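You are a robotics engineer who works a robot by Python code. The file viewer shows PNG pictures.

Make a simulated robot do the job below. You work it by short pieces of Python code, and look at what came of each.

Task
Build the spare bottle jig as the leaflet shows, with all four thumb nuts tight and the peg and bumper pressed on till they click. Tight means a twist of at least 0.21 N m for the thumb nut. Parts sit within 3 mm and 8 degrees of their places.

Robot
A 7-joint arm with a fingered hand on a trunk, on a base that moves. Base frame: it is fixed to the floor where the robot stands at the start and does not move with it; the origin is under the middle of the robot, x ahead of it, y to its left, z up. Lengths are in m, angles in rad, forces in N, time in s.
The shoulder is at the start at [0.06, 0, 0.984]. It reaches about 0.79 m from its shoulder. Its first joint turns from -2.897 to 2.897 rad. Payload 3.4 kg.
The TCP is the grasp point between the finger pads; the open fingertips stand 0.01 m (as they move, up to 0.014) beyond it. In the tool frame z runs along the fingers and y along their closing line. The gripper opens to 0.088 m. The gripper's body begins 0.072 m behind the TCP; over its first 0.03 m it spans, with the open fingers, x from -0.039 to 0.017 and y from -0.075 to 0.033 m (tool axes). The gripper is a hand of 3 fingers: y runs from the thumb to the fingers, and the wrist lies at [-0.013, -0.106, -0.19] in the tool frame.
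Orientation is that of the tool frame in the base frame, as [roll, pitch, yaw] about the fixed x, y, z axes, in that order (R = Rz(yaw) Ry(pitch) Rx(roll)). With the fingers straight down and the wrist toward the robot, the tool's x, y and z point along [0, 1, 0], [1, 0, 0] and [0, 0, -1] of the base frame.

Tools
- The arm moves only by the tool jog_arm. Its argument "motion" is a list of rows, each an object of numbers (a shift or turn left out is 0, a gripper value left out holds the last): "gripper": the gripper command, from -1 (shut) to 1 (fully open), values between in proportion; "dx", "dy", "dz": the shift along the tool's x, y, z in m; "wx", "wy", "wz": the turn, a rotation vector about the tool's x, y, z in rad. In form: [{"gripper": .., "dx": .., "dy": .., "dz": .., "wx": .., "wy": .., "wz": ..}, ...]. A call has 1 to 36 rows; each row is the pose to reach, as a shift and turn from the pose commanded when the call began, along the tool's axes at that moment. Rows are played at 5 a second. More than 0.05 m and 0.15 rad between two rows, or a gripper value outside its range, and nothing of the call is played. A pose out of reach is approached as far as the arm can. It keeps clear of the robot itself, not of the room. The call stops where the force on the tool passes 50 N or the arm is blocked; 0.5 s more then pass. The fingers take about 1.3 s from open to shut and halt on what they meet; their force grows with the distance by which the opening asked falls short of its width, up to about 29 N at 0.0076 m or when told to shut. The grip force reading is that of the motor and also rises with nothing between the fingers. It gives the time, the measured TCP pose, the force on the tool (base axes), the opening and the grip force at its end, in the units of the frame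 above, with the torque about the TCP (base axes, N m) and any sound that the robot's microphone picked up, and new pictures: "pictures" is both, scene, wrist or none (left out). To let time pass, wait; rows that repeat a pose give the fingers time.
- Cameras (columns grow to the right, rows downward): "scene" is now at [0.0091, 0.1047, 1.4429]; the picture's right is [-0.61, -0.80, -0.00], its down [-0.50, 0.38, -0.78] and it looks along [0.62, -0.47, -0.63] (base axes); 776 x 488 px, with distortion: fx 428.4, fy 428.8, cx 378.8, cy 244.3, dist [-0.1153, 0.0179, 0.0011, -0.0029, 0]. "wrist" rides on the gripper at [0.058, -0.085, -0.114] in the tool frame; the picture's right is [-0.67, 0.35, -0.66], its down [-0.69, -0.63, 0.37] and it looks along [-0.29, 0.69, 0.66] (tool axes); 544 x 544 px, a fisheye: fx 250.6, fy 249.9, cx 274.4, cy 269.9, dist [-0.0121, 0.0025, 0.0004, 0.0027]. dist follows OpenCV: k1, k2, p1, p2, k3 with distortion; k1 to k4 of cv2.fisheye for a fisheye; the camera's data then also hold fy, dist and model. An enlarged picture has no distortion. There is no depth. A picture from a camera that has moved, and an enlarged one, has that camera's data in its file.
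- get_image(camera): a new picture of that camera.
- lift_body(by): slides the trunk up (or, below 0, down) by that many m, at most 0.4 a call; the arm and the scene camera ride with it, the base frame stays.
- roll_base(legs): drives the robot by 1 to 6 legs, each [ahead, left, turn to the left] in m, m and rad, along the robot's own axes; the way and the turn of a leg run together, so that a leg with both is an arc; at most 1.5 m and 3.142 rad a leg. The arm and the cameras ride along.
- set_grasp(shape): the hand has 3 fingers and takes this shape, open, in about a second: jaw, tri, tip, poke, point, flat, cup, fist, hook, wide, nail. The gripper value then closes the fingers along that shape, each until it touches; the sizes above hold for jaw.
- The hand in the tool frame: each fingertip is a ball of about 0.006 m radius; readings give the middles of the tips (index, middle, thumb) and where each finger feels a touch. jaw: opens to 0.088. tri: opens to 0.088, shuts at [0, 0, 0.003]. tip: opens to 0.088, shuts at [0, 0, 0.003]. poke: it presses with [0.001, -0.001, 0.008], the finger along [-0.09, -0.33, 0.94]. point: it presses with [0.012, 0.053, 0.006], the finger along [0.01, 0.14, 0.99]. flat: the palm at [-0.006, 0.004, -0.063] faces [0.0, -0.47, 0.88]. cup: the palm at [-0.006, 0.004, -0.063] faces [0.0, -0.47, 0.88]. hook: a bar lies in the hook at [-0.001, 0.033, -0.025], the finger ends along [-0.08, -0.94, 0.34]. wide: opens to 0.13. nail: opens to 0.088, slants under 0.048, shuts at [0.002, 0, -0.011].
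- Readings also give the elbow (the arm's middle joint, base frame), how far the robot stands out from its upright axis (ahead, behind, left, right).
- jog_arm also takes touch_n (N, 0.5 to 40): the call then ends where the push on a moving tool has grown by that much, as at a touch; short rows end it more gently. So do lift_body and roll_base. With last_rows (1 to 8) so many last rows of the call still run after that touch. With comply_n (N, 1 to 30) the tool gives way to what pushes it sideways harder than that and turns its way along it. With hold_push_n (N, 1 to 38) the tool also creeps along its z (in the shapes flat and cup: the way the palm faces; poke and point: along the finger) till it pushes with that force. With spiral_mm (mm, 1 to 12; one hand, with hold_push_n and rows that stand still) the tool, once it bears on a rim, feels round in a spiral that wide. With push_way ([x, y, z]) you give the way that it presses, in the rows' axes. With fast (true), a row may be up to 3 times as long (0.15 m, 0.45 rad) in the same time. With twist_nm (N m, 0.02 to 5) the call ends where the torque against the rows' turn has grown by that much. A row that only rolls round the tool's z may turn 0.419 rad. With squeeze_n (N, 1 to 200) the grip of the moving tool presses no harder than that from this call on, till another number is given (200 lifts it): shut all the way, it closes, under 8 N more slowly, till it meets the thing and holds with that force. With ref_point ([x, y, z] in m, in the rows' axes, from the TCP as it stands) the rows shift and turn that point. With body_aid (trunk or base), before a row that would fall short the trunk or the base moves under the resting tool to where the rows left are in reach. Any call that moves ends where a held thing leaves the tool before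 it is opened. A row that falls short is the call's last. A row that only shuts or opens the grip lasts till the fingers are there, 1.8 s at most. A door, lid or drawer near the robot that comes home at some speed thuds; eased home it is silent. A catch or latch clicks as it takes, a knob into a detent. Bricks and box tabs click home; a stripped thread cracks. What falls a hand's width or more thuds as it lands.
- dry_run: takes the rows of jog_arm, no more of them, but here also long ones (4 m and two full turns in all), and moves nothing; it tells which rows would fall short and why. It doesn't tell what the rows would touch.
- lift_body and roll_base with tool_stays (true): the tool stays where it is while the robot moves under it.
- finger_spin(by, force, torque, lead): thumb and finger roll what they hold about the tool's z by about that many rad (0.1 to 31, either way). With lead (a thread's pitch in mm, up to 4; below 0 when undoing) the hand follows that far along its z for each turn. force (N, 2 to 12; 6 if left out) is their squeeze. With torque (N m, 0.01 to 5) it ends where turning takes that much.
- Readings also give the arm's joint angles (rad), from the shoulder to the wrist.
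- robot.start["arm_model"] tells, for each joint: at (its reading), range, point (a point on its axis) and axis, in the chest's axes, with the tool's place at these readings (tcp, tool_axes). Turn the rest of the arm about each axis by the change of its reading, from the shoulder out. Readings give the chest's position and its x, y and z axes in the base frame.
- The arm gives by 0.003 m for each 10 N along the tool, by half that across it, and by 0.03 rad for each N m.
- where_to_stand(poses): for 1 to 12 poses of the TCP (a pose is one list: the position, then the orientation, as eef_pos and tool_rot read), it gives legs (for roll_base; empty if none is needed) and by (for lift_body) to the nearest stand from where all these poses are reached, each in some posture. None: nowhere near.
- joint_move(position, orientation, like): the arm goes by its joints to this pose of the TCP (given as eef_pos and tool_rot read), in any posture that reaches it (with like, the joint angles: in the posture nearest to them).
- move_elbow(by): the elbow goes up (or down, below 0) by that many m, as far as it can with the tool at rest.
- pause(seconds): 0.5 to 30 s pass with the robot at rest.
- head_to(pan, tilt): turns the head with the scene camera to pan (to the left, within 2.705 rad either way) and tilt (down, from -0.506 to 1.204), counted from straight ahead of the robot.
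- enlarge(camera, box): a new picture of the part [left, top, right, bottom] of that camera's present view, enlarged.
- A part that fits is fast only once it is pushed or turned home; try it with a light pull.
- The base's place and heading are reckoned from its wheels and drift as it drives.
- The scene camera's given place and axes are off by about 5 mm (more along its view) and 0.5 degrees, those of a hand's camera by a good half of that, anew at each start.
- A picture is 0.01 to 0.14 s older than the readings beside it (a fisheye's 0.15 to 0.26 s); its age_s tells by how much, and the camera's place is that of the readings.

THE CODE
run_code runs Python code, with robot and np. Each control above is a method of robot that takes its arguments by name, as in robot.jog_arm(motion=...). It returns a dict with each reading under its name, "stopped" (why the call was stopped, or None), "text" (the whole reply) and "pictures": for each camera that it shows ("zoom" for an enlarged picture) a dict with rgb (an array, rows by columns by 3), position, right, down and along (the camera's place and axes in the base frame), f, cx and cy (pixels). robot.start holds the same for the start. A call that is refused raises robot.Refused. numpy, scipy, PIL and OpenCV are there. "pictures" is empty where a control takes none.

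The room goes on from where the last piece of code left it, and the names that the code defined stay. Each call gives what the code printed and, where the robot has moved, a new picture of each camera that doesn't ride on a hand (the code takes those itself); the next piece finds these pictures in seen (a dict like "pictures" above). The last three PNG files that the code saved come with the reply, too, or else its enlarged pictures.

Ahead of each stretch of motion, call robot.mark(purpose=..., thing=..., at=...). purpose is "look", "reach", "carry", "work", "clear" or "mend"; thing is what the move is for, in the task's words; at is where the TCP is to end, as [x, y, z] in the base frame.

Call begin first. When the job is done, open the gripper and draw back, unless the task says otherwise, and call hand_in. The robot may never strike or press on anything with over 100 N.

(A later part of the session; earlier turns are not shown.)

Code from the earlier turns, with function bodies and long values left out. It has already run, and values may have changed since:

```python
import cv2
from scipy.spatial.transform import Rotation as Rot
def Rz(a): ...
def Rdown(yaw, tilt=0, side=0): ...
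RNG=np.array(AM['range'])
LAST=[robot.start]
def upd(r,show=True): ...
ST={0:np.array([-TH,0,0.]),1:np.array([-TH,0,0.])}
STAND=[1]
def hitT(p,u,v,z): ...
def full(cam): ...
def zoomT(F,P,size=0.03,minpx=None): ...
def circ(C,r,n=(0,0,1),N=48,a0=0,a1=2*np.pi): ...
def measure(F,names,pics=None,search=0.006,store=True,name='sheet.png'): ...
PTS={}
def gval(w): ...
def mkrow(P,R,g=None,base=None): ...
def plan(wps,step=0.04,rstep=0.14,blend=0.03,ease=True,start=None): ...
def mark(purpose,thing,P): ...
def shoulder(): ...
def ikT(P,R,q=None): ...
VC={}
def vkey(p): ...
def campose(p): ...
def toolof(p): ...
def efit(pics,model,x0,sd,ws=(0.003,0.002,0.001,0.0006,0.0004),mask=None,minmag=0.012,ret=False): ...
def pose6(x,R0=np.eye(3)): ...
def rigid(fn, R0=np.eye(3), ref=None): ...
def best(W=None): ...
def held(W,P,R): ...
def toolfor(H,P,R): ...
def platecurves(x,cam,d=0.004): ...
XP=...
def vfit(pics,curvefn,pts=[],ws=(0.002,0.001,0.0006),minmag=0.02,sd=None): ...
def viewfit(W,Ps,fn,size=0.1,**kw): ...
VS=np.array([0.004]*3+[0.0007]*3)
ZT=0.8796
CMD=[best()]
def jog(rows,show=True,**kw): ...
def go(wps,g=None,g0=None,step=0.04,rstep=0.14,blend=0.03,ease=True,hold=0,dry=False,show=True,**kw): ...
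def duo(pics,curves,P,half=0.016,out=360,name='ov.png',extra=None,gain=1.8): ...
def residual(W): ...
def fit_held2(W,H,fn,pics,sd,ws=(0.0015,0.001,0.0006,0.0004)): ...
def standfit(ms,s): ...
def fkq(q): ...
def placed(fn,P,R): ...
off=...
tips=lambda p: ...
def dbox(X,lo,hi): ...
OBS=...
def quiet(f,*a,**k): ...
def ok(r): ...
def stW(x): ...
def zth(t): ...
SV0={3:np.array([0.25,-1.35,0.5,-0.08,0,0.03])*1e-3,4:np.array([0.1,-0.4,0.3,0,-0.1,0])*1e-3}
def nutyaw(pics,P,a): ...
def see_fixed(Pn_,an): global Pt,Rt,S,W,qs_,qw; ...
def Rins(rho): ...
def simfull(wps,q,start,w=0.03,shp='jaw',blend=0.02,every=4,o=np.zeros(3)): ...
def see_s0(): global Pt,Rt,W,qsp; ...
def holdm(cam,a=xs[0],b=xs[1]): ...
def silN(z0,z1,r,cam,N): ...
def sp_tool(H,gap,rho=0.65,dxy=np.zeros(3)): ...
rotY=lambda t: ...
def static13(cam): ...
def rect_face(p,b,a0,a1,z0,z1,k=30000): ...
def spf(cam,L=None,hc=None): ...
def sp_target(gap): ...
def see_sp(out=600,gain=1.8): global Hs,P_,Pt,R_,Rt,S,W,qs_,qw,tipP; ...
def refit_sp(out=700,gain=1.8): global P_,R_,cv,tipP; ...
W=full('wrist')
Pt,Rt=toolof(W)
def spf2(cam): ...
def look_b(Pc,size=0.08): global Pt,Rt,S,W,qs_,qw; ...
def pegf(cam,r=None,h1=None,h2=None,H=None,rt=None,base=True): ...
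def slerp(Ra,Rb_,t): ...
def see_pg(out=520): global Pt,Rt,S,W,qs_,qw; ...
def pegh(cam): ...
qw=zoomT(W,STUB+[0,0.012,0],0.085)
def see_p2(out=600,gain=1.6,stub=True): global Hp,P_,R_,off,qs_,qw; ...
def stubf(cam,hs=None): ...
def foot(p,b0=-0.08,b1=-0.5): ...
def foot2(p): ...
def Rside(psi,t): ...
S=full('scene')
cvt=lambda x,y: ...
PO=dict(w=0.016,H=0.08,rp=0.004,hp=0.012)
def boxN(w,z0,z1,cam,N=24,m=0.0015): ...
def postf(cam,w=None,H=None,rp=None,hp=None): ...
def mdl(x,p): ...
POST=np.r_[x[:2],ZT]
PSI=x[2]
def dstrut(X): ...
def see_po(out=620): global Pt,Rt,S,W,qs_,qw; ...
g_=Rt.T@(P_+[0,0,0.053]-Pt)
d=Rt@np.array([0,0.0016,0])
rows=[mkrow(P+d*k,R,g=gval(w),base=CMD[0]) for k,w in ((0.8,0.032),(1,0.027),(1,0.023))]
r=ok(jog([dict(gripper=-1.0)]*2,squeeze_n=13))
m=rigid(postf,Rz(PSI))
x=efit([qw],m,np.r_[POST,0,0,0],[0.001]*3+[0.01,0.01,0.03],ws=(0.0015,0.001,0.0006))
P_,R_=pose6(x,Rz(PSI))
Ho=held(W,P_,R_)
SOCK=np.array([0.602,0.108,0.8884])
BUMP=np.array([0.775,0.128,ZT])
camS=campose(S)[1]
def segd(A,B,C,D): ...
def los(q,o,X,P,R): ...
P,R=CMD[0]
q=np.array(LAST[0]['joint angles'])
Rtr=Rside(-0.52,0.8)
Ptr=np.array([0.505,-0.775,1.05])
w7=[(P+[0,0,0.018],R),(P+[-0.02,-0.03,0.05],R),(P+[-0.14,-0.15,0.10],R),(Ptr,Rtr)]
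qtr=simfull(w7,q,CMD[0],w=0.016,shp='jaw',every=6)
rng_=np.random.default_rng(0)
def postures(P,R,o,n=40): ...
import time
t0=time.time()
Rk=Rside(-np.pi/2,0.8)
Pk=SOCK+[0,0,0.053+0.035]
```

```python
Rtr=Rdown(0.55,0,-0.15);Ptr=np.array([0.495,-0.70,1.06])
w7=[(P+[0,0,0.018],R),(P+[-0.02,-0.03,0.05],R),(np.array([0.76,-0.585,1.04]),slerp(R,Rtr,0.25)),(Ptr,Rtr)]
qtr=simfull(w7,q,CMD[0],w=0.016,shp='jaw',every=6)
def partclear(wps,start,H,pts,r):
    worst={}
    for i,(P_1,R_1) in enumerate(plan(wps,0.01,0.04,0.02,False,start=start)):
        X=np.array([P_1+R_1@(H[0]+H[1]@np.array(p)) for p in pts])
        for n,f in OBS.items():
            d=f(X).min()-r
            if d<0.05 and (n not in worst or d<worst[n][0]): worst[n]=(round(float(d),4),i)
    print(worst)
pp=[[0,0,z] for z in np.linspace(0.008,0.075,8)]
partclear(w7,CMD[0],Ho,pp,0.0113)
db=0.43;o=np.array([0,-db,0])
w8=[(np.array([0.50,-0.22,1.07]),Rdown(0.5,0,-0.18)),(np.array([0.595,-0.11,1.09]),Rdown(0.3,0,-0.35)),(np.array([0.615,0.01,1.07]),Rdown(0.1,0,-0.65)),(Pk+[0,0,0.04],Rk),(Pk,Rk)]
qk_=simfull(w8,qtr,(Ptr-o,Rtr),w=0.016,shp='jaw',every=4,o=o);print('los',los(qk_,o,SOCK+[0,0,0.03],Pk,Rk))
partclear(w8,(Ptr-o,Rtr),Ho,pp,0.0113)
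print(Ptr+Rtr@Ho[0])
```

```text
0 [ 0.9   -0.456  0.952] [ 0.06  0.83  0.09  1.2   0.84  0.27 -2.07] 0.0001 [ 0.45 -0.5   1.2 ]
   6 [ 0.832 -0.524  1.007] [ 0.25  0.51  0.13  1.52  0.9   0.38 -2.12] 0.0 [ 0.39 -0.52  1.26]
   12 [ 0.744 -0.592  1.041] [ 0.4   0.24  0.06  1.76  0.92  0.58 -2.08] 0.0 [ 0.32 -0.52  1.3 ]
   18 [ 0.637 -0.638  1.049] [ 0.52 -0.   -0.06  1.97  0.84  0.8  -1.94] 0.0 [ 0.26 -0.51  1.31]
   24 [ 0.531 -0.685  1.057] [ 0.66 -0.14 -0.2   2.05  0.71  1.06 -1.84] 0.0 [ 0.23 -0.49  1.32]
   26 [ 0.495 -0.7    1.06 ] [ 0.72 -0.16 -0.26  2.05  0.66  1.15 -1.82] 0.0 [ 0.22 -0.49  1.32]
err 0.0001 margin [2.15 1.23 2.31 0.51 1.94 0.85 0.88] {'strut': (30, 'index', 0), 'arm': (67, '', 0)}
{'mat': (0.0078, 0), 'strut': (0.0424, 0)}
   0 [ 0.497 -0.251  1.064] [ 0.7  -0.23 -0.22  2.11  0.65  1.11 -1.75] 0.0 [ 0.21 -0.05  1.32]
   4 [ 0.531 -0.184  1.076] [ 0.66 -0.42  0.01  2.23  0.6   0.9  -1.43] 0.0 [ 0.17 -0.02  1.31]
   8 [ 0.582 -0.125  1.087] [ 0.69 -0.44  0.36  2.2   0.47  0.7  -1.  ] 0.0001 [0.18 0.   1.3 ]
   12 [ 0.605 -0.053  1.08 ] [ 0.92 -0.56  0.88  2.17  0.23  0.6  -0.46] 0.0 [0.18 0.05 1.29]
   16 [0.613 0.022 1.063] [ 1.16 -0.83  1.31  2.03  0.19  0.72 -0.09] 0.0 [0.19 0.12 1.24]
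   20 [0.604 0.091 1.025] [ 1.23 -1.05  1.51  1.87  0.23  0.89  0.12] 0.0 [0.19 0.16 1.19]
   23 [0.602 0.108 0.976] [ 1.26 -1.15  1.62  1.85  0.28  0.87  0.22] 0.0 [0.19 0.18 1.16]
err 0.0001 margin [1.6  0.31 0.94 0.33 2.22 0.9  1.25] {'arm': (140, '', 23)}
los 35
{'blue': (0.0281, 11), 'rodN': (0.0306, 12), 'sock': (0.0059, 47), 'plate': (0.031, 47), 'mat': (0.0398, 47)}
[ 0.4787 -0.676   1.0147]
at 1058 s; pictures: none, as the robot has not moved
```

```python
mark('carry','post',Pk)
r=ok(go(w7,step=0.03,rstep=0.10,blend=0.015,hold=0));print(r['fingertips'],r['stands out'])
W=full('wrist');VC[vkey(W)]=np.zeros(6);Pt,Rt=toolof(W)
qw=zoomT(W,Pt+Rt@(Ho[0]+Ho[1]@[0,0,0.04]),0.11)
duo([qw],lambda p:placed(postf,Pt+Rt@Ho[0],Rt@Ho[1])(campose(p)[1]),Pt+Rt@(Ho[0]+Ho[1]@[0,0,0.04]),0.055,out=560,gain=1.5)
```

```text
t1063 P [ 0.4948 -0.6992  1.0617] yaw 0.549 lean [ 0.079 -0.13 ] err [0.6 1.1 1. ] F [-0.3  0.4  0.2] M [-0.01 -0.02  0.01] w 0.0115 gf 13.2 q [0.66, -0.16, -0.3, 2.05, 0.65, 1.14, -1.8]
    touch: [[0.0058, 0.007, 0.0027], [-0.0096, 0.0082, 0.0032], [-0.0009, -0.009, 0.0022]] | roll: [4.538, -1.745]
[[0.0064, 0.0109, 0.0023], [-0.0099, 0.0118, 0.0028], [-0.0014, -0.0121, 0.0024]] [0.368, 0.275, 0.272, 0.3]
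at 1063 s; pictures: scene, ov.png
```

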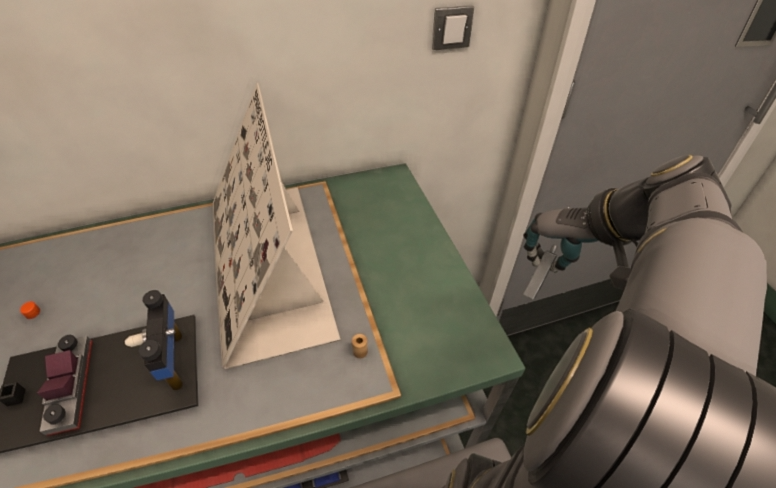

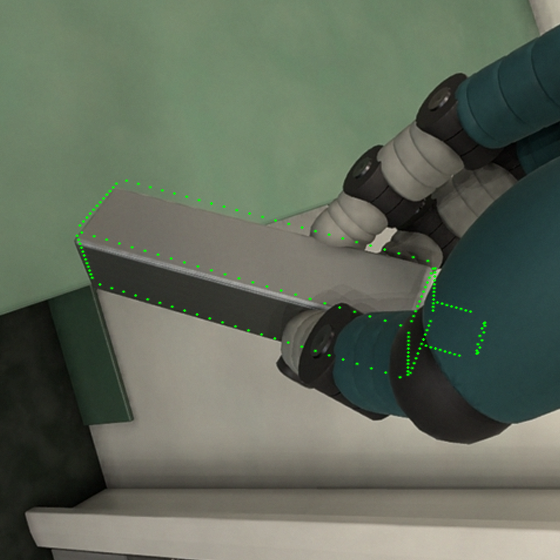

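```python
r=upd(robot.roll_base(legs=[[0.002,0.42,0]]));print(r['stopped'],r['robot x, y, heading'])
STAND[0]=6;ST[6]=ST[5].copy()
S=full('scene');VC[vkey(S)]=SV0[4].copy()
ms=measure(S,['studN','studF','rodN','rodF'],search=0.010)
for n,o_ in ms.items(): print(n,((hitT(o_['pic'],*o_['uv'],PTS[n][2])-PTS[n])*1000).round(2),round(o_['r'],4),round(o_['score'],2))
```

```text
stopped: None | time_s=1065.6 eef_pos=[0.4112, -0.3933, 1.0618] tool_rot=[-3.141, 0.154, 1.878] force=[-0.5, 0.8, -0.6] torque=[0.0, -0.01, 0.01] grip_width=0.0115 gripper_force=12.6
None [0.1451, -0.1121, -0.227]
studN [ 0.57 -3.06  0.  ] 0.0021 0.6
studF [ 0.58 -2.41  0.  ] 0.002 0.52
rodN [ 1.81 -2.86  0.  ] 0.0021 0.55
rodF [ 1.92 -2.09  0.  ] 0.0021 0.5
at 1066 s; pictures: scene, sheet.png
```

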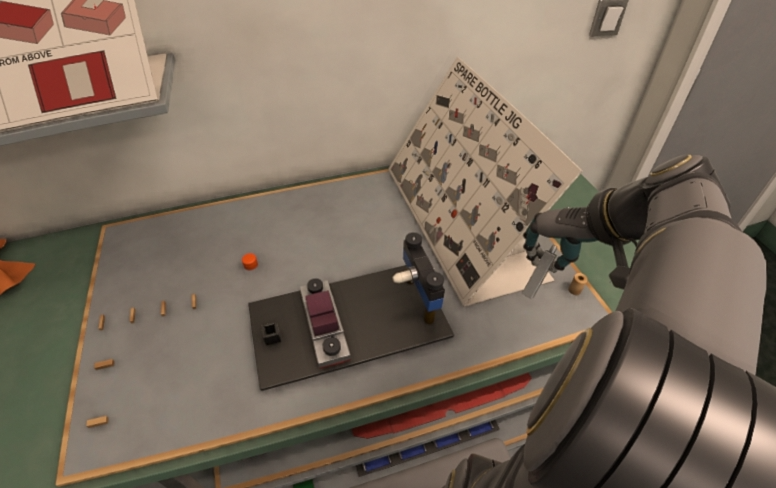

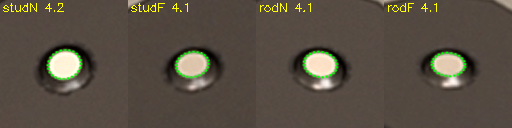

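```python
standfit(ms,6);SV0[6]=VC[vkey(S)].copy();CMD[0]=best();print(shoulder(),CMD[0][0])
qk=zoomT(S,[0.602,0.108,0.905],0.05);qb=zoomT(S,[0.775,0.128,0.89],0.05)
SK=dict(wo=0.0246,wi=0.0170,h=0.025)
def sq(w,z,sides=(0,1,2,3),N=12,m=0.002):
    c=[np.array([-1,-1]),np.array([1,-1]),np.array([1,1]),np.array([-1,1])];out=[]
    for k in sides:
        A=np.r_[c[k]*w/2,z];B_=np.r_[c[(k+1)%4]*w/2,z];u=(B_-A)/w;out.append(np.linspace(A+u*m,B_-u*m,N))
    return out
def sockf(cam,wo=None,wi=None,h=None):
    wo=wo or SK['wo'];wi=wi or SK['wi'];h=h or SK['h']
    vis=[k for k,v in enumerate((cam[1]<-0.0125,cam[0]>0.0125,cam[1]>0.0125,cam[0]<-0.0125)) if v]
    cs=sq(wo,h)+sq(wi,h)+sq(wo,0,vis)
    for k,(sx,sy) in enumerate(((-1,-1),(1,-1),(1,1),(-1,1))):
        if (k in vis)!=((k-1)%4 in vis): cs.append(np.linspace([sx*wo/2,sy*wo/2,0.002],[sx*wo/2,sy*wo/2,h-0.002],12))
    return cs
def mdl(x,p):
    R=Rz(x[2]);o=np.r_[x[:2],0.8884];return [c@R.T+o for c in sockf(campose(p)[1]-SOCK,*x[3:])]
x=efit([qk],mdl,[0.602,0.108,0,0.0246,0.017,0.025],[0.002,0.002,0.01,0.0005,0.0005,0.001],ws=(0.0012,0.001,0.0006,0.0004),minmag=0.006);print(x);xk=x
duo([qk],lambda p:mdl(x,p),np.array([0.602,0.108,0.903]),0.026,out=700,gain=3.0,name='a.png')
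BU=dict(r=0.012,H=0.02,h1=0.012)
def bumpf(cam,r=None,H=None,h1=None):
    r=r or BU['r'];H=H or BU['H'];h1=h1 or BU['h1'];az=np.arctan2(cam[1],cam[0])
    return silN(0.001,H-0.002,r,cam,14)+[circ([0,0,0],r-0.0001,N=24,a0=az-1.3,a1=az+1.4),circ([0,0,h1],r,N=24,a0=az-1.3,a1=az+1.4),circ([0,0,H-0.0004],r-0.0005,N=24,a0=az+1.9,a1=az+4.5)]
def mdl2(x,p):
    o=np.r_[x[:2],ZT];return [c+o for c in bumpf(campose(p)[1]-BUMP,*x[2:])]
Hh=cv2.cvtColor(qb['rgb'],cv2.COLOR_RGB2HSV);mk=(Hh[...,1]>170);yy,xx=np.nonzero(mk);c_=hitT(qb,xx.mean(),yy.mean(),ZT+0.0095);print(c_)
xb=efit([qb],mdl2,np.r_[c_[:2],0.0135,0.019,0.012],[0.002,0.002,0.002,0.002,0.002],ws=(0.003,0.002,0.001,0.0006),minmag=0.008);print(xb)
duo([qb],lambda p:mdl2(xb,p),c_,0.026,out=600,gain=1.5,name='b.png')
```

```text
[ 0.2288 -0.0007  0.0083 -0.0004 -0.0003  0.0002 -0.     -0.0001 -0.    ] [-0.02 -0.   -0.3   0.01  0.08 -0.04  0.21 -0.03]
[ 0.229  -0.0705  1.0544] [ 0.4901 -0.2813  1.0612]
  efit n 143 inl 114 sd [0.16 0.06 5.92 0.13 0.14 0.25]
[0.6021 0.1083 0.0016 0.0245 0.0172 0.0243]
[0.7828 0.1262 0.8891]
  efit n 100 inl 99 sd [0.17 0.06 0.07 0.27 0.21]
[0.7833 0.1264 0.0137 0.019  0.0111]
at 1066 s; pictures: a.png, b.png
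```

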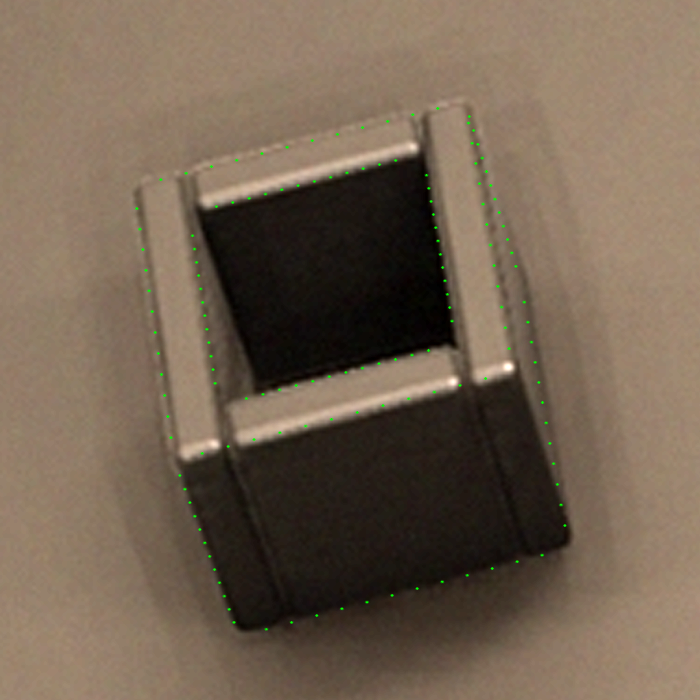

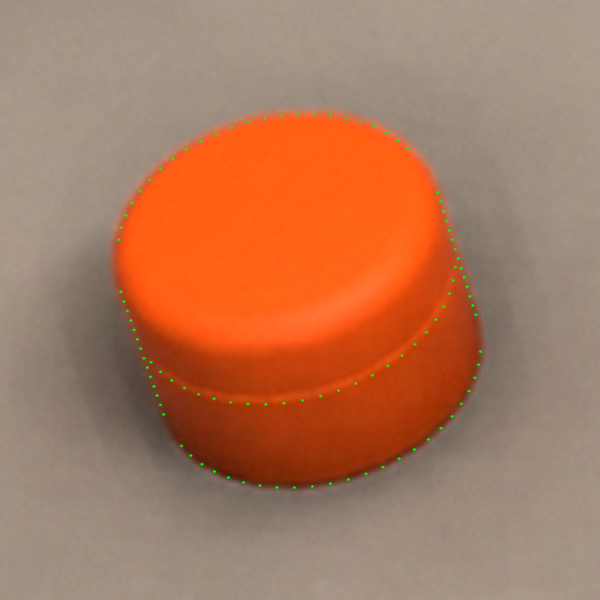

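```python
SOCK=np.array([xk[0],xk[1],0.8884]);SK.update(wo=xk[3],wi=xk[4],h=xk[5]);BUMP=np.r_[xb[:2],ZT];BU.update(r=xb[2],H=xb[3],h1=xb[4])
OBS['bump']=lambda X:np.hypot(np.maximum(np.hypot(X[:,0]-BUMP[0],X[:,1]-BUMP[1])-0.0137,0),np.maximum(X[:,2]-0.8986,0))
Ho=(np.array([0.0354,-0.0014,0.0404]),Rside(0,0.8).T)
Pk,Rk=toolfor(Ho,SOCK+[0,0,0.0243+0.011],Rz(-np.pi/2));print(Pk)
w8=[(np.array([0.50,-0.22,1.07]),Rdown(0.5,0,-0.18)),(np.array([0.595,-0.11,1.095]),Rdown(0.3,0,-0.35)),(np.array([0.615,0.01,1.07]),Rdown(0.1,0,-0.65)),(Pk+[0,0,0.035],Rk),(Pk,Rk)]
qk_=simfull(w8,np.array(LAST[0]['joint angles']),CMD[0],w=0.016,shp='jaw',every=0)
mark('carry','post',Pk-[0,0,0.035])
r=ok(go(w8,step=0.028,rstep=0.10,blend=0.025,hold=3));print(r['fingertips'])
W=full('wrist');S=full('scene');VC[vkey(W)]=np.zeros(6);VC[vkey(S)]=SV0[6].copy();Pt,Rt=toolof(W)
c=SOCK+[0,0,0.05];qw=zoomT(W,c,0.13);qs_=zoomT(S,c,0.11)
duo([qw,qs_],lambda p:placed(postf,Pt+Rt@Ho[0],Rt@Ho[1])(campose(p)[1]),c,0.062,out=700,gain=1.8,extra=lambda p:placed(sockf,SOCK,np.eye(3))(campose(p)[1]))
```

```text
[0.6035 0.1111 0.9773]
err 0.0001 margin [1.58 0.34 0.9  0.33 2.23 0.9  1.26] {'arm': (141, '', 24)}
t1071 P [0.6062 0.1103 0.9787] yaw 0.007 lean [ 0.006 -0.696] err [ 2.7 -0.5  0.8] F [-0.5  0.2  0. ] M [-0.05  0.02  0.  ] w 0.0115 gf 12.8 q [1.33, -0.92, 1.82, 1.79, -0.08, 0.88, 0.49]
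    mean force: [0.09, -0.21, -0.71] | touch: [[0.0053, 0.0063, 0.0036], [-0.0085, 0.0066, 0.0027], [-0.0007, -0.0074, 0.0013]] | roll: [1.571, -2.443]
[[0.0064, 0.0109, 0.0023], [-0.0092, 0.0114, 0.0029], [-0.0004, -0.0119, 0.0012]]
at 1071 s; pictures: scene, ov.png
```

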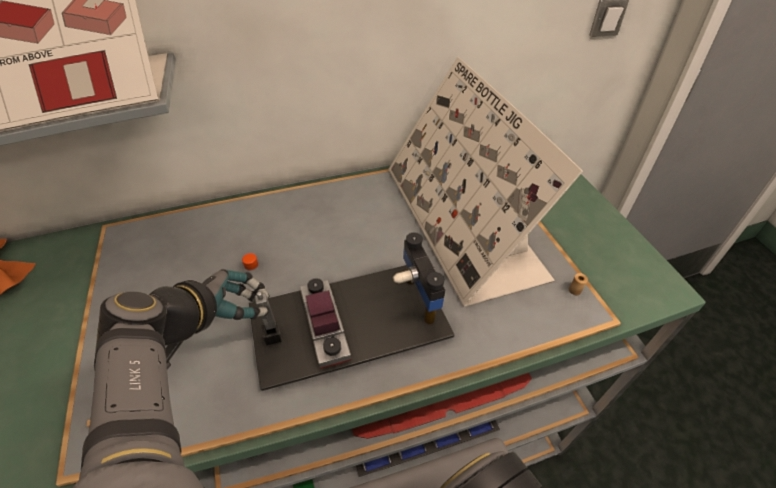

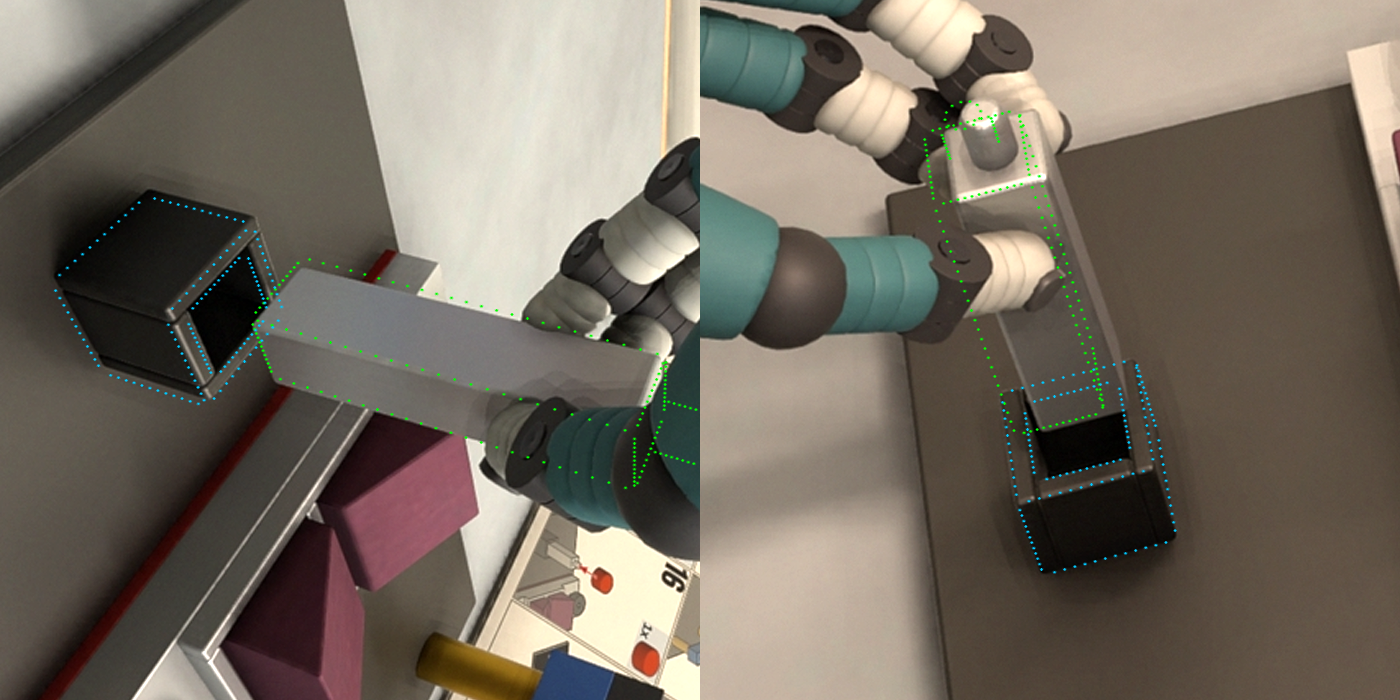

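```python
def statk(cam): return placed(sockf,SOCK,np.eye(3))(cam)
def statk2(cam): return statk(cam)+platecurves(XP,cam)+[circ(PTS[s],0.002,N=16) for s in('studN','studF')]
def reg_k():
    global W,S,Pt,Rt
    W=full('wrist');S=full('scene');VC[vkey(W)]=np.zeros(6);VC[vkey(S)]=SV0[6].copy()
    quiet(viewfit,W,[SOCK+[0,0,0.012],[0.55,0.13,0.888],[0.67,0.13,0.888],PTS['studN']],statk2,size=0.08,ws=(0.003,0.002,0.001,0.0006),sd=VS*0.35,minmag=0.008)
    p=zoomT(W,SOCK+[0,0,0.012],0.06);quiet(vfit,[p],statk,ws=(0.0008,0.0005),sd=VS*0.1,minmag=0.006)
    p=zoomT(S,SOCK+[0,0,0.012],0.06);quiet(vfit,[p],statk,ws=(0.001,0.0006,0.0004),sd=VS*0.12,minmag=0.006)
    Pt,Rt=toolof(W);print('tool',Pt,'res',residual(W),(VC[vkey(W)]*1e3).round(1),(VC[vkey(S)]*1e3).round(1))
def postv(cam):
    far=np.linalg.norm(cam)>0.3
    return postf(cam) if far else boxN(PO['w'],0,PO['H'],cam)
def see_k(out=650,wide=False,init=None):
    global qw,qs_,P_,R_,off,rv
    reg_k();c=Pt+Rt@(Ho[0]+Ho[1]@[0,0,0.025]);qw=zoomT(W,c,0.12);qs_=zoomT(S,c+[0,0,0.01],0.1)
    H=Ho if init is None else (Ho[0]+Rt.T@np.array(init),Ho[1])
    P_,R_,cv=fit_held2(W,H,postv,[qw,qs_],[0.002]*3+[0.04]*3,ws=((0.003,0.002) if wide else ())+(0.0015,0.001,0.0006,0.0004))
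    off=P_-(SOCK+[0,0,SK['h']]);rv=Rot.from_matrix(R_@Rz(-np.pi/2).T).as_rotvec();print('off',(off*1000).round(2),'rot',rv.round(4))
    duo([qw,qs_],cv,c,0.055,out=out,gain=1.8,extra=lambda p:statk(campose(p)[1]))
see_k(700,True,[-0.001,-0.003,0])
```

```text
tool [0.6044 0.1118 0.9782] res [0.0005 0.0008 0.0007] [-2.8 -1.  -1.  -0.1  0.7  0.1] [-0.3 -0.1  0.2  0.  -0.1 -0. ]
  efit n 308 inl 275 sd [0.09 0.07 0.07 1.45 2.   5.57]
part [0.6041 0.1054 0.9231] axis [0.0035 0.0206 0.9998] in tool [ 0.0337 -0.0004  0.044 ]
off [ 2.02 -2.95 10.41] rot [-0.0206  0.0036  0.0047]
at 1071 s; pictures: ov.png
```

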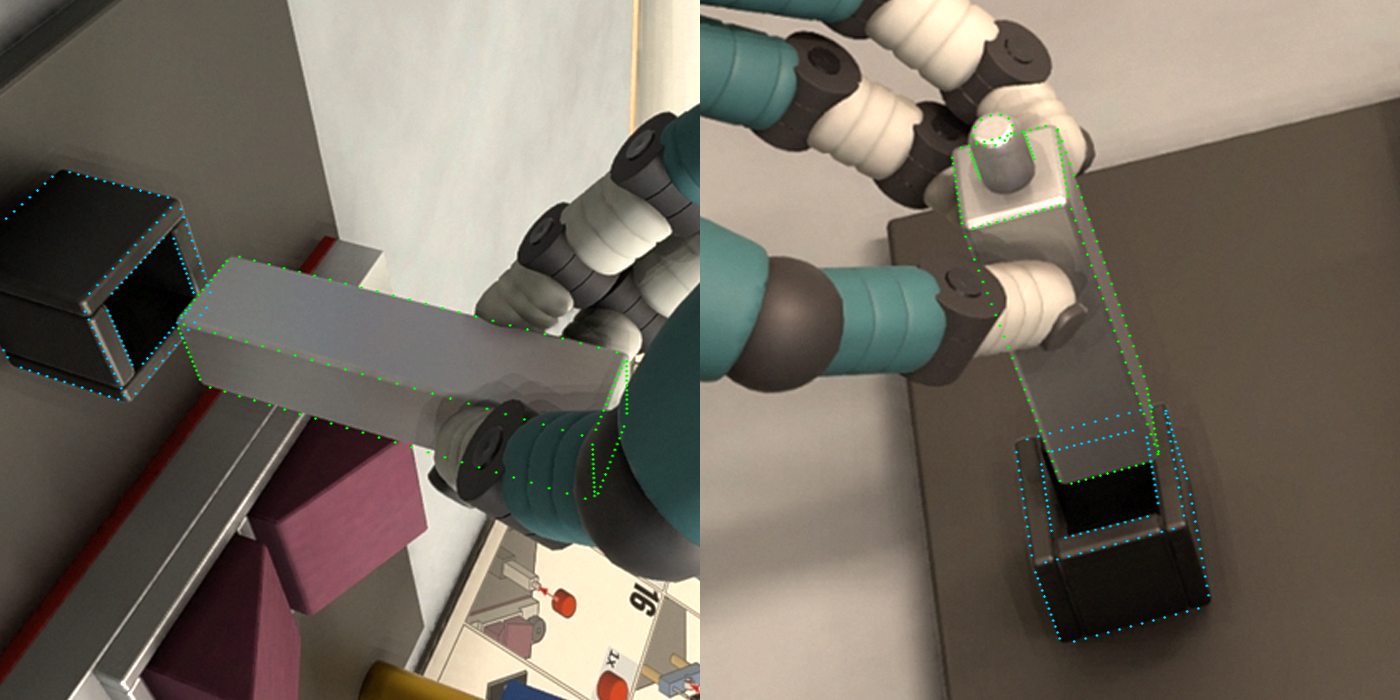

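```python
Ho=held(W,P_,R_)
def corr_k(dz,gain=0.9,rg=0.9,**kw):
    dR=Rot.from_rotvec(-rg*rv).as_matrix();d=-off*[gain,gain,0]+[0,0,dz]-(dR-np.eye(3))@(P_-Pt)
    P,R=CMD[0];print('d',d)
    return go([(P+d*[1,1,0.5],dR@R),(P+d,dR@R)],step=0.0025,rstep=0.012,blend=0.0005,ease=False,hold=3,**kw)
r=ok(corr_k(-0.0078));see_k()
```

```text
d [-0.002   0.0016 -0.0077]
t1072 P [0.6019 0.1127 0.9705] yaw -0.003 lean [ 0.004 -0.686] err [0.7 0.  0.9] F [ 0.2 -0.1 -1.1] M [-0.    0.01  0.  ] w 0.0115 gf 13.1 q [1.32, -0.93, 1.82, 1.8, -0.07, 0.87, 0.51]
    mean force: [-0.14, 0.15, -0.7] | touch: [[0.0061, 0.0079, 0.0034], [-0.0092, 0.0066, 0.004], [0.0005, -0.0091, 0.0016]] | roll: [1.571, -2.443]
tool [0.6018 0.1135 0.9706] res [-0.0003  0.0009  0.0005] [ 0.8 -0.2 -0.1 -0.2 -0.  -0.2] [-0.2 -0.2  0.2  0.  -0.1 -0. ]
  efit n 305 inl 281 sd [0.09 0.07 0.07 1.41 1.93 5.44]
part [0.6024 0.1085 0.9154] axis [-0.0162  0.0038  0.9999] in tool [0.0342 0.0001 0.0436]
off [0.28 0.22 2.65] rot [-0.0037 -0.0162 -0.0145]
at 1072 s; pictures: scene, ov.png
```

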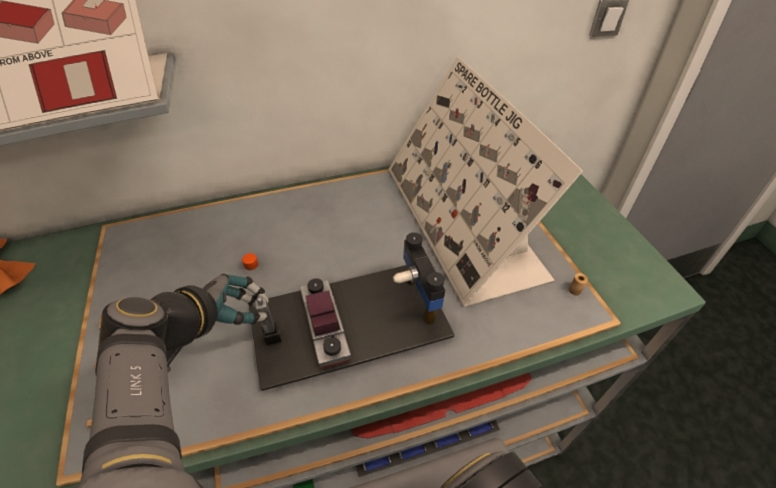

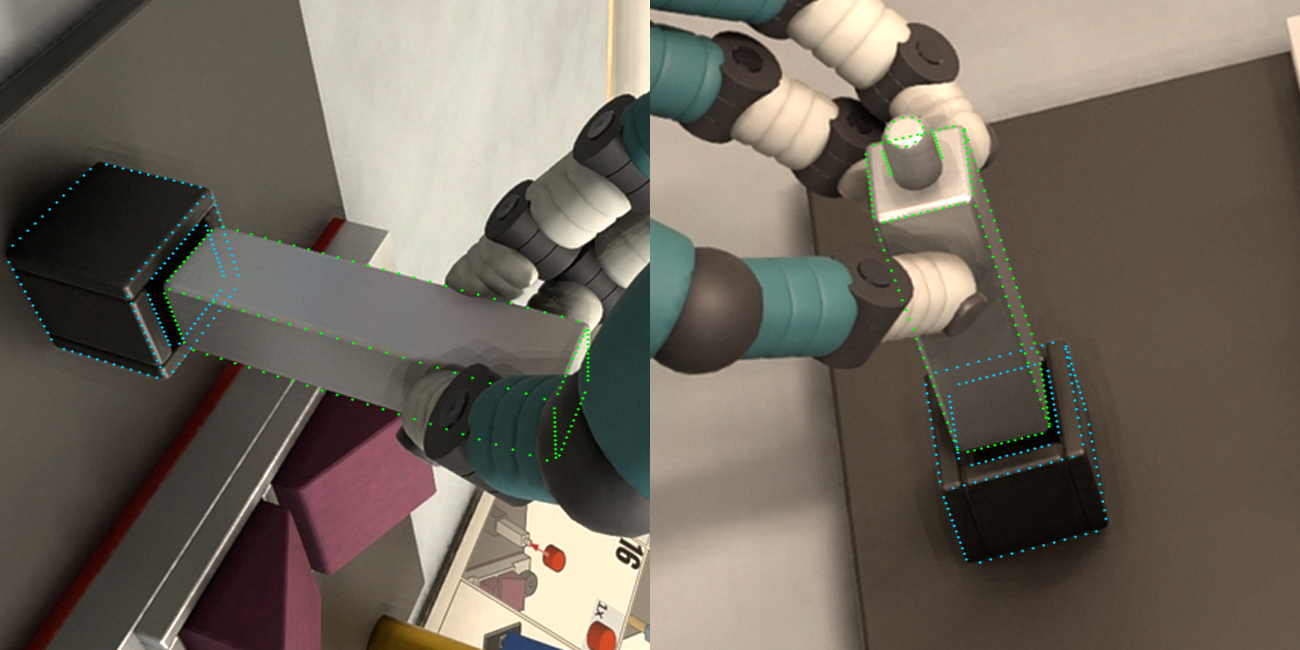

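```python
Ho=held(W,P_,R_)
P,R=CMD[0]
r=go([(P+[-0.0002,-0.0002,-0.001],R),(P+[-0.0002,-0.0002,-0.008],R)],step=0.0013,rstep=0.01,blend=0.0002,ease=False,hold=1,touch_n=3)
see_k()
```

```text
t1075 P [0.6016 0.112  0.9624] yaw -0.004 lean [ 0.005 -0.685] err [-0.4 -0.4  0.2] F [ 0.1  0.2 -0.2] M [-0.   -0.03  0.01] w 0.0114 gf 13.0 q [1.32, -0.95, 1.83, 1.82, -0.06, 0.85, 0.52]
    touch: [[0.0065, 0.008, 0.0035], [-0.0093, 0.0069, 0.0037], [0.001, -0.0079, 0.0027]] | roll: [1.571, -2.443]
tool [0.6008 0.113  0.9618] res [-0.001   0.0007 -0.0003] [ 1.7 -1.6  0.3 -0.2 -0.2 -0.3] [-0.3 -0.3  0.2 -0.  -0.1 -0. ]
  efit n 296 inl 259 sd [0.1  0.08 0.08 1.48 2.13 5.66]
part [0.6019 0.1079 0.9064] axis [-0.0266  0.0037  0.9996] in tool [0.0341 0.0007 0.044 ]
off [-0.23 -0.37 -6.33] rot [-0.0035 -0.0266 -0.0117]
at 1075 s; pictures: scene, ov.png
```

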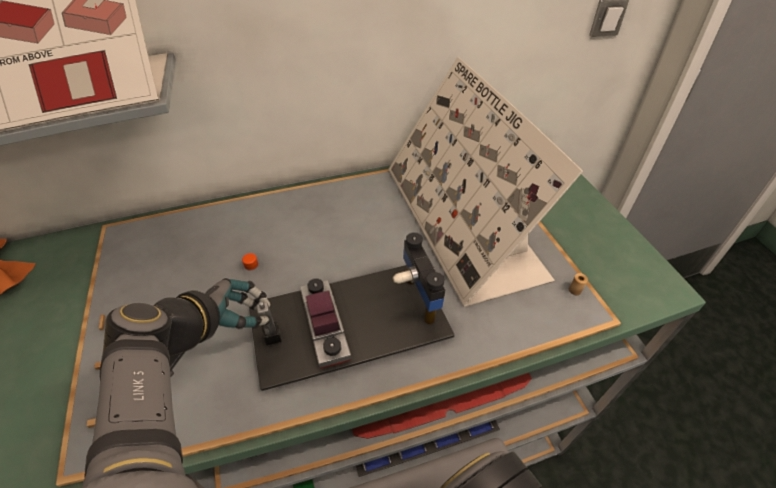

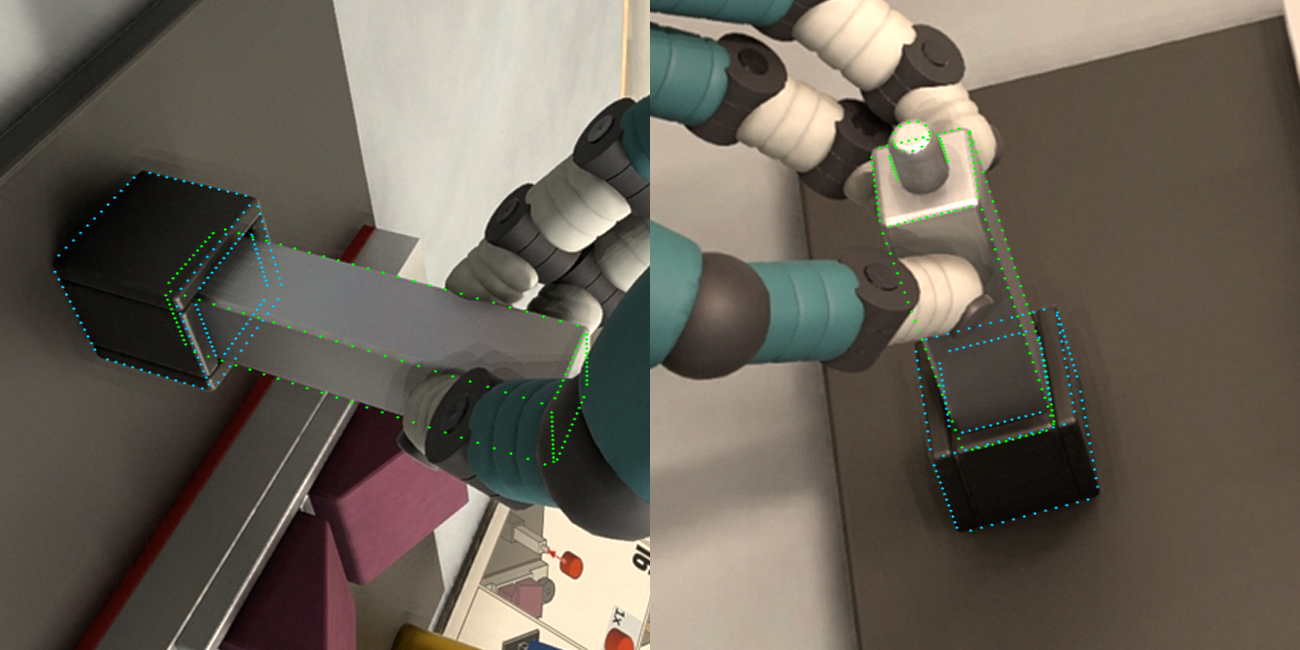

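```python
Ho=held(W,P_,R_)
P,R=CMD[0];dR=Rot.from_rotvec([0.002,0.016,0.008]).as_matrix()
r=go([(P+[0.0012,0.0002,-0.004],dR@R),(P+[0.0012,0.0002,-0.014],dR@R)],step=0.0035,rstep=0.01,blend=0.0005,ease=False,hold=0,touch_n=5)
if not r['stopped']:
    P,R=CMD[0];r=go([(P+[0,0,-0.008],R)],step=0.0014,blend=0.0002,ease=False,hold=1,touch_n=4)
see_k()
```

```text
t1076 P [0.6021 0.1119 0.9483] yaw 0.004 lean [-0.008 -0.682] err [-0.4 -0.1  0.1] F [ 0.2 -0.1 -0.4] M [ 0.03 -0.03  0.03] w 0.0114 gf 13.1 q [1.35, -0.96, 1.87, 1.82, -0.04, 0.83, 0.52]
    touch: [[0.0059, 0.0088, 0.0029], [-0.0093, 0.0069, 0.0038], [0.0, -0.0076, 0.0016]] | roll: [1.571, -2.443]
t1078 STOP: stopped in row 7: the force on the tool changed by as much as was asked; the commanded pos P [0.6024 0.1127 0.9449] yaw 0.006 lean [-0.005 -0.683] err [0. 0. 0.] F [0.4 0.3 0.5] M [ 0.01  0.01 -0.01] w 0.0115 gf 13.3 q [1.35, -0.97, 1.88, 1.82, -0.04, 0.82, 0.52]
    touch: [[0.005, 0.0083, 0.0031], [-0.009, 0.0085, 0.0032], [0.0001, -0.0076, 0.002]] | roll: [1.571, -2.618]
tool [0.6022 0.1134 0.9429] res [-0.0007  0.0004 -0.0013] [-1.  -2.8 -0.1 -0.5  0.1 -0.6] [-0.3 -0.2  0.2  0.  -0.1 -0. ]
  efit n 299 inl 246 sd [0.14 0.09 0.09 1.66 2.62 6.29]
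part [0.6013 0.1085 0.8877] axis [0.0139 0.0015 0.9999] in tool [ 0.0339 -0.0002  0.0438]
off [ -0.87   0.16 -24.96] rot [-0.0014  0.0139  0.0071]
at 1078 s; pictures: scene, ov.png
```

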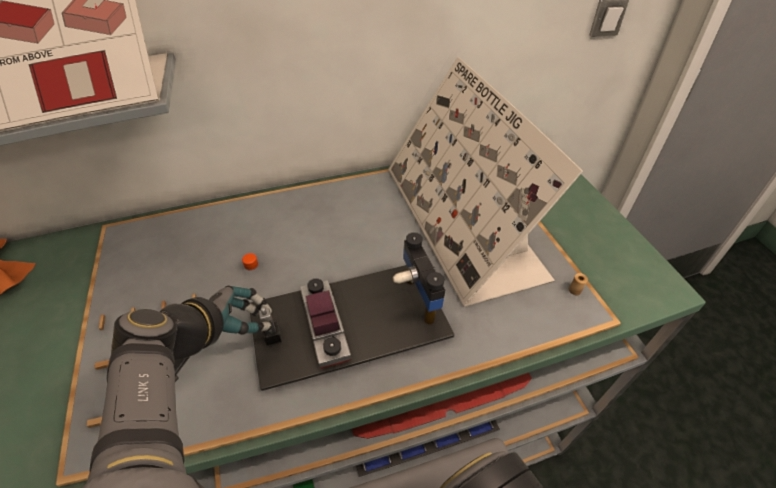

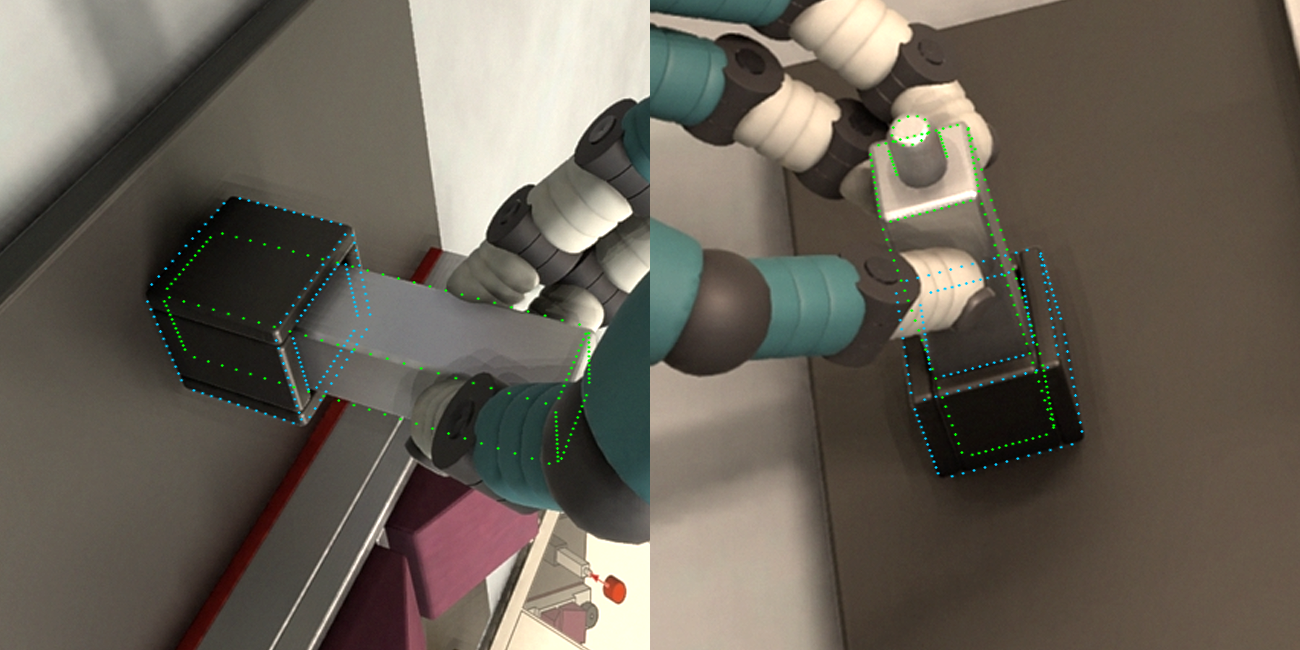

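```python
POSTP=SOCK.copy();camS=campose(S)[1]
OBS['post']=lambda X:np.minimum(dbox(X-SOCK,[-0.008,-0.008,0],[0.008,0.008,0.0691]),dbox(X-SOCK,[-0.004,-0.004,0],[0.004,0.004,0.0805]))
P,R=CMD[0];q=np.array(LAST[0]['joint angles']);o=np.zeros(3)
for yg in (-0.3,-0.6):
    Rg=Rdown(yg);Pg=BUMP+[0,0,0.015]-Rg@np.array([-0.002,0,0])
    w9=[(P-0.035*R[:,2],R),(P-0.05*R[:,2]+[0.03,0,0.02],slerp(R,Rg,0.15)),(np.array([0.72,0.135,0.99]),slerp(R,Rg,0.7)),(Pg+[0,0,0.05],Rg),(Pg+[0,0,0.022],Rg)]
    qg=simfull(w9,q,CMD[0],w=0.04,shp='jaw',every=0);print('  q',qg.round(2),'los',los(qg,o,BUMP+[0,0,0.01],Pg,Rg))
    for yp in (-0.6,-0.9,-1.2,-1.5):
        Rp=Rdown(yp);Pp=SOCK+[0,0,0.0805+0.02]
        w10=[(Pg+[0,0,0.04],Rg),(np.array([0.69,0.12,1.015]),slerp(Rg,Rp,0.6)),(Pp+[0,0,0.02],Rp),(Pp,Rp)]
        print('   ',yp,end=' ');qp2=simfull(w10,qg,(Pg,Rg),w=0.027,shp='jaw',every=0);print('        q',qp2.round(2),'los',los(qp2,o,SOCK+[0,0,0.085],Pp,Rp))
```

```text
err 0.0 margin [0.72 0.47 0.37 0.81 2.4  1.04 2.45] {'post': (12, 'thumb', 0), 'arm': (125, '', 15), 'bump': (13, 'thumb', 15), 'mat': (28, 'index', 15)}
  q [ 2.14 -1.    2.2   1.26  0.46  0.67  0.55] los -28
    -0.6 err 0.0 margin [0.72 0.46 0.37 0.62 2.4  1.14 2.03] {'mat': (25, 'index', 0), 'bump': (7, 'thumb', 0), 'arm': (123, '', 0), 'post': (16, 'thumb', 13)}
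        q [ 1.25 -0.73  1.61  1.94  0.23  0.82  0.97] los -3
    -0.9 err 0.0 margin [0.72 0.46 0.37 0.76 2.4  0.92 1.8 ] {'mat': (25, 'index', 0), 'bump': (7, 'thumb', 0), 'arm': (123, '', 0), 'post': (15, 'thumb', 13)}
        q [ 1.36 -0.86  1.65  1.8   0.27  1.05  1.2 ] los 9
    -1.2 err 0.0 margin [0.72 0.46 0.37 0.92 2.4  0.68 1.58] {'mat': (25, 'index', 0), 'bump': (8, 'thumb', 0), 'arm': (123, '', 0), 'post': (16, 'index', 15)}
        q [ 1.48 -0.96  1.68  1.64  0.32  1.29  1.42] los 14
    -1.5 err 0.0 margin [0.72 0.43 0.37 1.09 2.4  0.45 1.37] {'mat': (25, 'index', 0), 'bump': (7, 'thumb', 0), 'arm': (123, '', 0), 'post': (16, 'index', 20)}
        q [ 1.62 -1.03  1.71  1.48  0.37  1.53  1.64] los 19
err 0.0 margin [0.73 0.32 0.5  0.8  2.41 0.99 2.09] {'post': (12, 'thumb', 0), 'arm': (125, '', 17), 'bump': (13, 'thumb', 17), 'mat': (28, 'index', 17)}
  q [ 2.13 -1.15  2.07  1.08  0.45  0.92  0.91] los -8
    -0.6 err 0.0 margin [0.73 0.31 0.5  0.62 2.41 1.07 2.03] {'mat': (25, 'index', 0), 'bump': (7, 'thumb', 0), 'arm': (123, '', 0), 'post': (16, 'thumb', 13)}
        q [ 1.25 -0.73  1.61  1.94  0.23  0.82  0.97] los -2
    -0.9 err 0.0 margin [0.73 0.31 0.5  0.76 2.41 0.91 1.8 ] {'mat': (25, 'index', 0), 'bump': (7, 'thumb', 0), 'arm': (123, '', 0), 'post': (15, 'thumb', 13)}
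        q [ 1.36 -0.86  1.65  1.8   0.27  1.05  1.21] los 9
    -1.2 err 0.0 margin [0.73 0.31 0.5  0.92 2.41 0.68 1.58] {'mat': (25, 'index', 0), 'bump': (7, 'thumb', 0), 'arm': (123, '', 0), 'post': (16, 'index', 13)}
        q [ 1.48 -0.95  1.69  1.64  0.31  1.29  1.43] los 14
    -1.5 err 0.0001 margin [0.73 0.32 0.5  1.05 2.41 0.45 1.36] {'mat': (25, 'index', 0), 'bump': (8, 'thumb', 0), 'arm': (123, '', 0), 'post': (16, 'index', 15)}
        q [ 1.62 -1.02  1.72  1.48  0.37  1.52  1.64] los 19
at 1078 s; pictures: none, as the robot has not moved
```

```python
Rg=Rdown(-0.5);Pg=BUMP+[0,0,0.015]-Rg@np.array([-0.002,0,0])
mark('clear','post',P-0.035*R[:,2])
r=jog([dict(gripper=gval(0.026)),dict(gripper=gval(0.040))],show=False);print(r['stopped'],r['grip_width'])
P,R=CMD[0]
w9=[(P-0.035*R[:,2],R),(P-0.05*R[:,2]+[0.03,0,0.02],slerp(R,Rg,0.15)),(np.array([0.72,0.135,0.99]),slerp(R,Rg,0.7)),(Pg+[0,0,0.05],Rg),(Pg+[0,0,0.024],Rg)]
mark('reach','bumper',Pg)
r=ok(go(w9,g=gval(0.043),step=0.022,rstep=0.10,blend=0.015,hold=2))
def see_bu(out=560):
    global W,S,qw,qs_,Pt,Rt
    W=full('wrist');S=full('scene');VC[vkey(W)]=np.zeros(6);VC[vkey(S)]=SV0[6].copy()
    c=BUMP+[0,0,0.015];qw=zoomT(W,c,0.08);qs_=zoomT(S,c,0.08);fn=placed(bumpf,BUMP,np.eye(3))
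    vfit([qw],fn,ws=(0.004,0.003,0.002,0.001,0.0006),sd=VS*0.35,minmag=0.008)
    Pt,Rt=toolof(W);print('bumper base in tool',Rt.T@(BUMP-Pt),Rt[:,2],'res',residual(W))
    duo([qw,qs_],lambda p:fn(campose(p)[1]),c,0.045,out=out,extra=tips,gain=1.4)
see_bu()
```

```text
None 0.0385
t1084 P [0.7825 0.1275 0.9192] yaw -0.504 lean [-0.    -0.002] err [-1.5 -0.6  0.1] F [ 1.  -1.1  0.9] M [ 0.01 -0.02  0.  ] w 0.0423 gf 0.0 q [2.11, -1.11, 2.08, 1.16, 0.48, 0.84, 0.78]
    mean force: [-0.01, 0.12, 0.04] | roll: [0.524, -1.92]
  efit n 100 inl 76 sd [0.99 1.   1.38 0.18 0.18 0.23]
  view corr [-2.   4.8 -1.3  0.8  0.4  0.1] was [0. 0. 0. 0. 0. 0.]
bumper base in tool [0.0006 0.0018 0.0414] [ 0.001  -0.0056 -1.    ] res [-0.0027 -0.0011  0.0024]
at 1084 s; pictures: scene, ov.png
```

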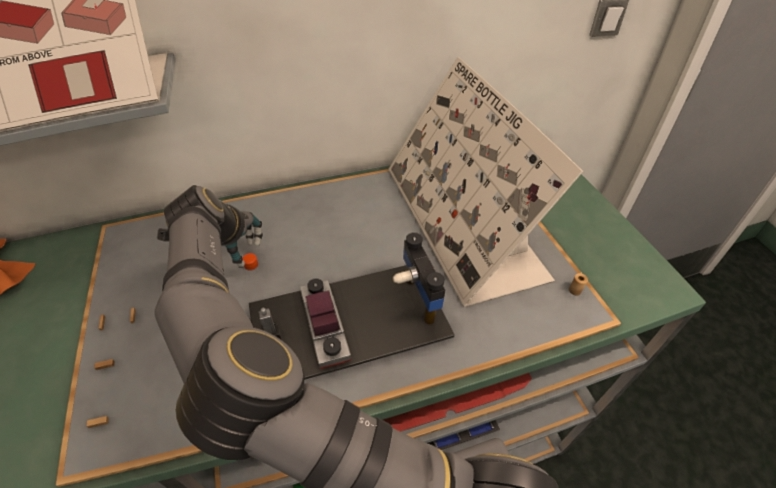

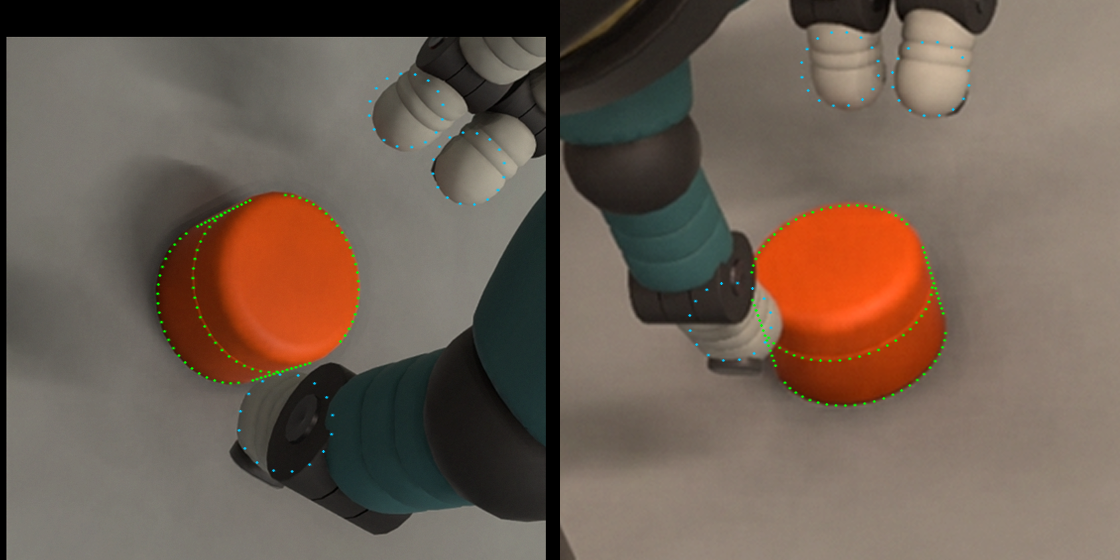

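```python
P,R=CMD[0];d=Rt@np.array([0.0017,0.0017,0.0257])
r=ok(go([(P+d*[1,1,0.3],R),(P+d,R)],step=0.007,blend=0.002,ease=False,hold=2,touch_n=4))
see_bu()
```

```text
t1085 P [0.7847 0.1295 0.8914] yaw -0.504 lean [-0.    -0.002] err [-1.1  0.5 -1.9] F [ 0.2 -0.4 -0.3] M [-0.01 -0.   -0.02] w 0.0423 gf 0.1 q [2.12, -1.16, 2.09, 1.15, 0.5, 0.8, 0.8]
    mean force: [0.27, -0.17, 0.12] | roll: [0.524, -0.698]
  efit n 99 inl 84 sd [1.04 1.06 1.38 0.17 0.17 0.23]
  view corr [-4.2  4.9 -1.1  0.9  0.8 -0.1] was [0. 0. 0. 0. 0. 0.]
bumper base in tool [-0.0026  0.0001  0.0133] [-0.0003 -0.0065 -1.    ] res [-0.0015  0.0001  0.0006]
at 1085 s; pictures: scene, ov.png
```

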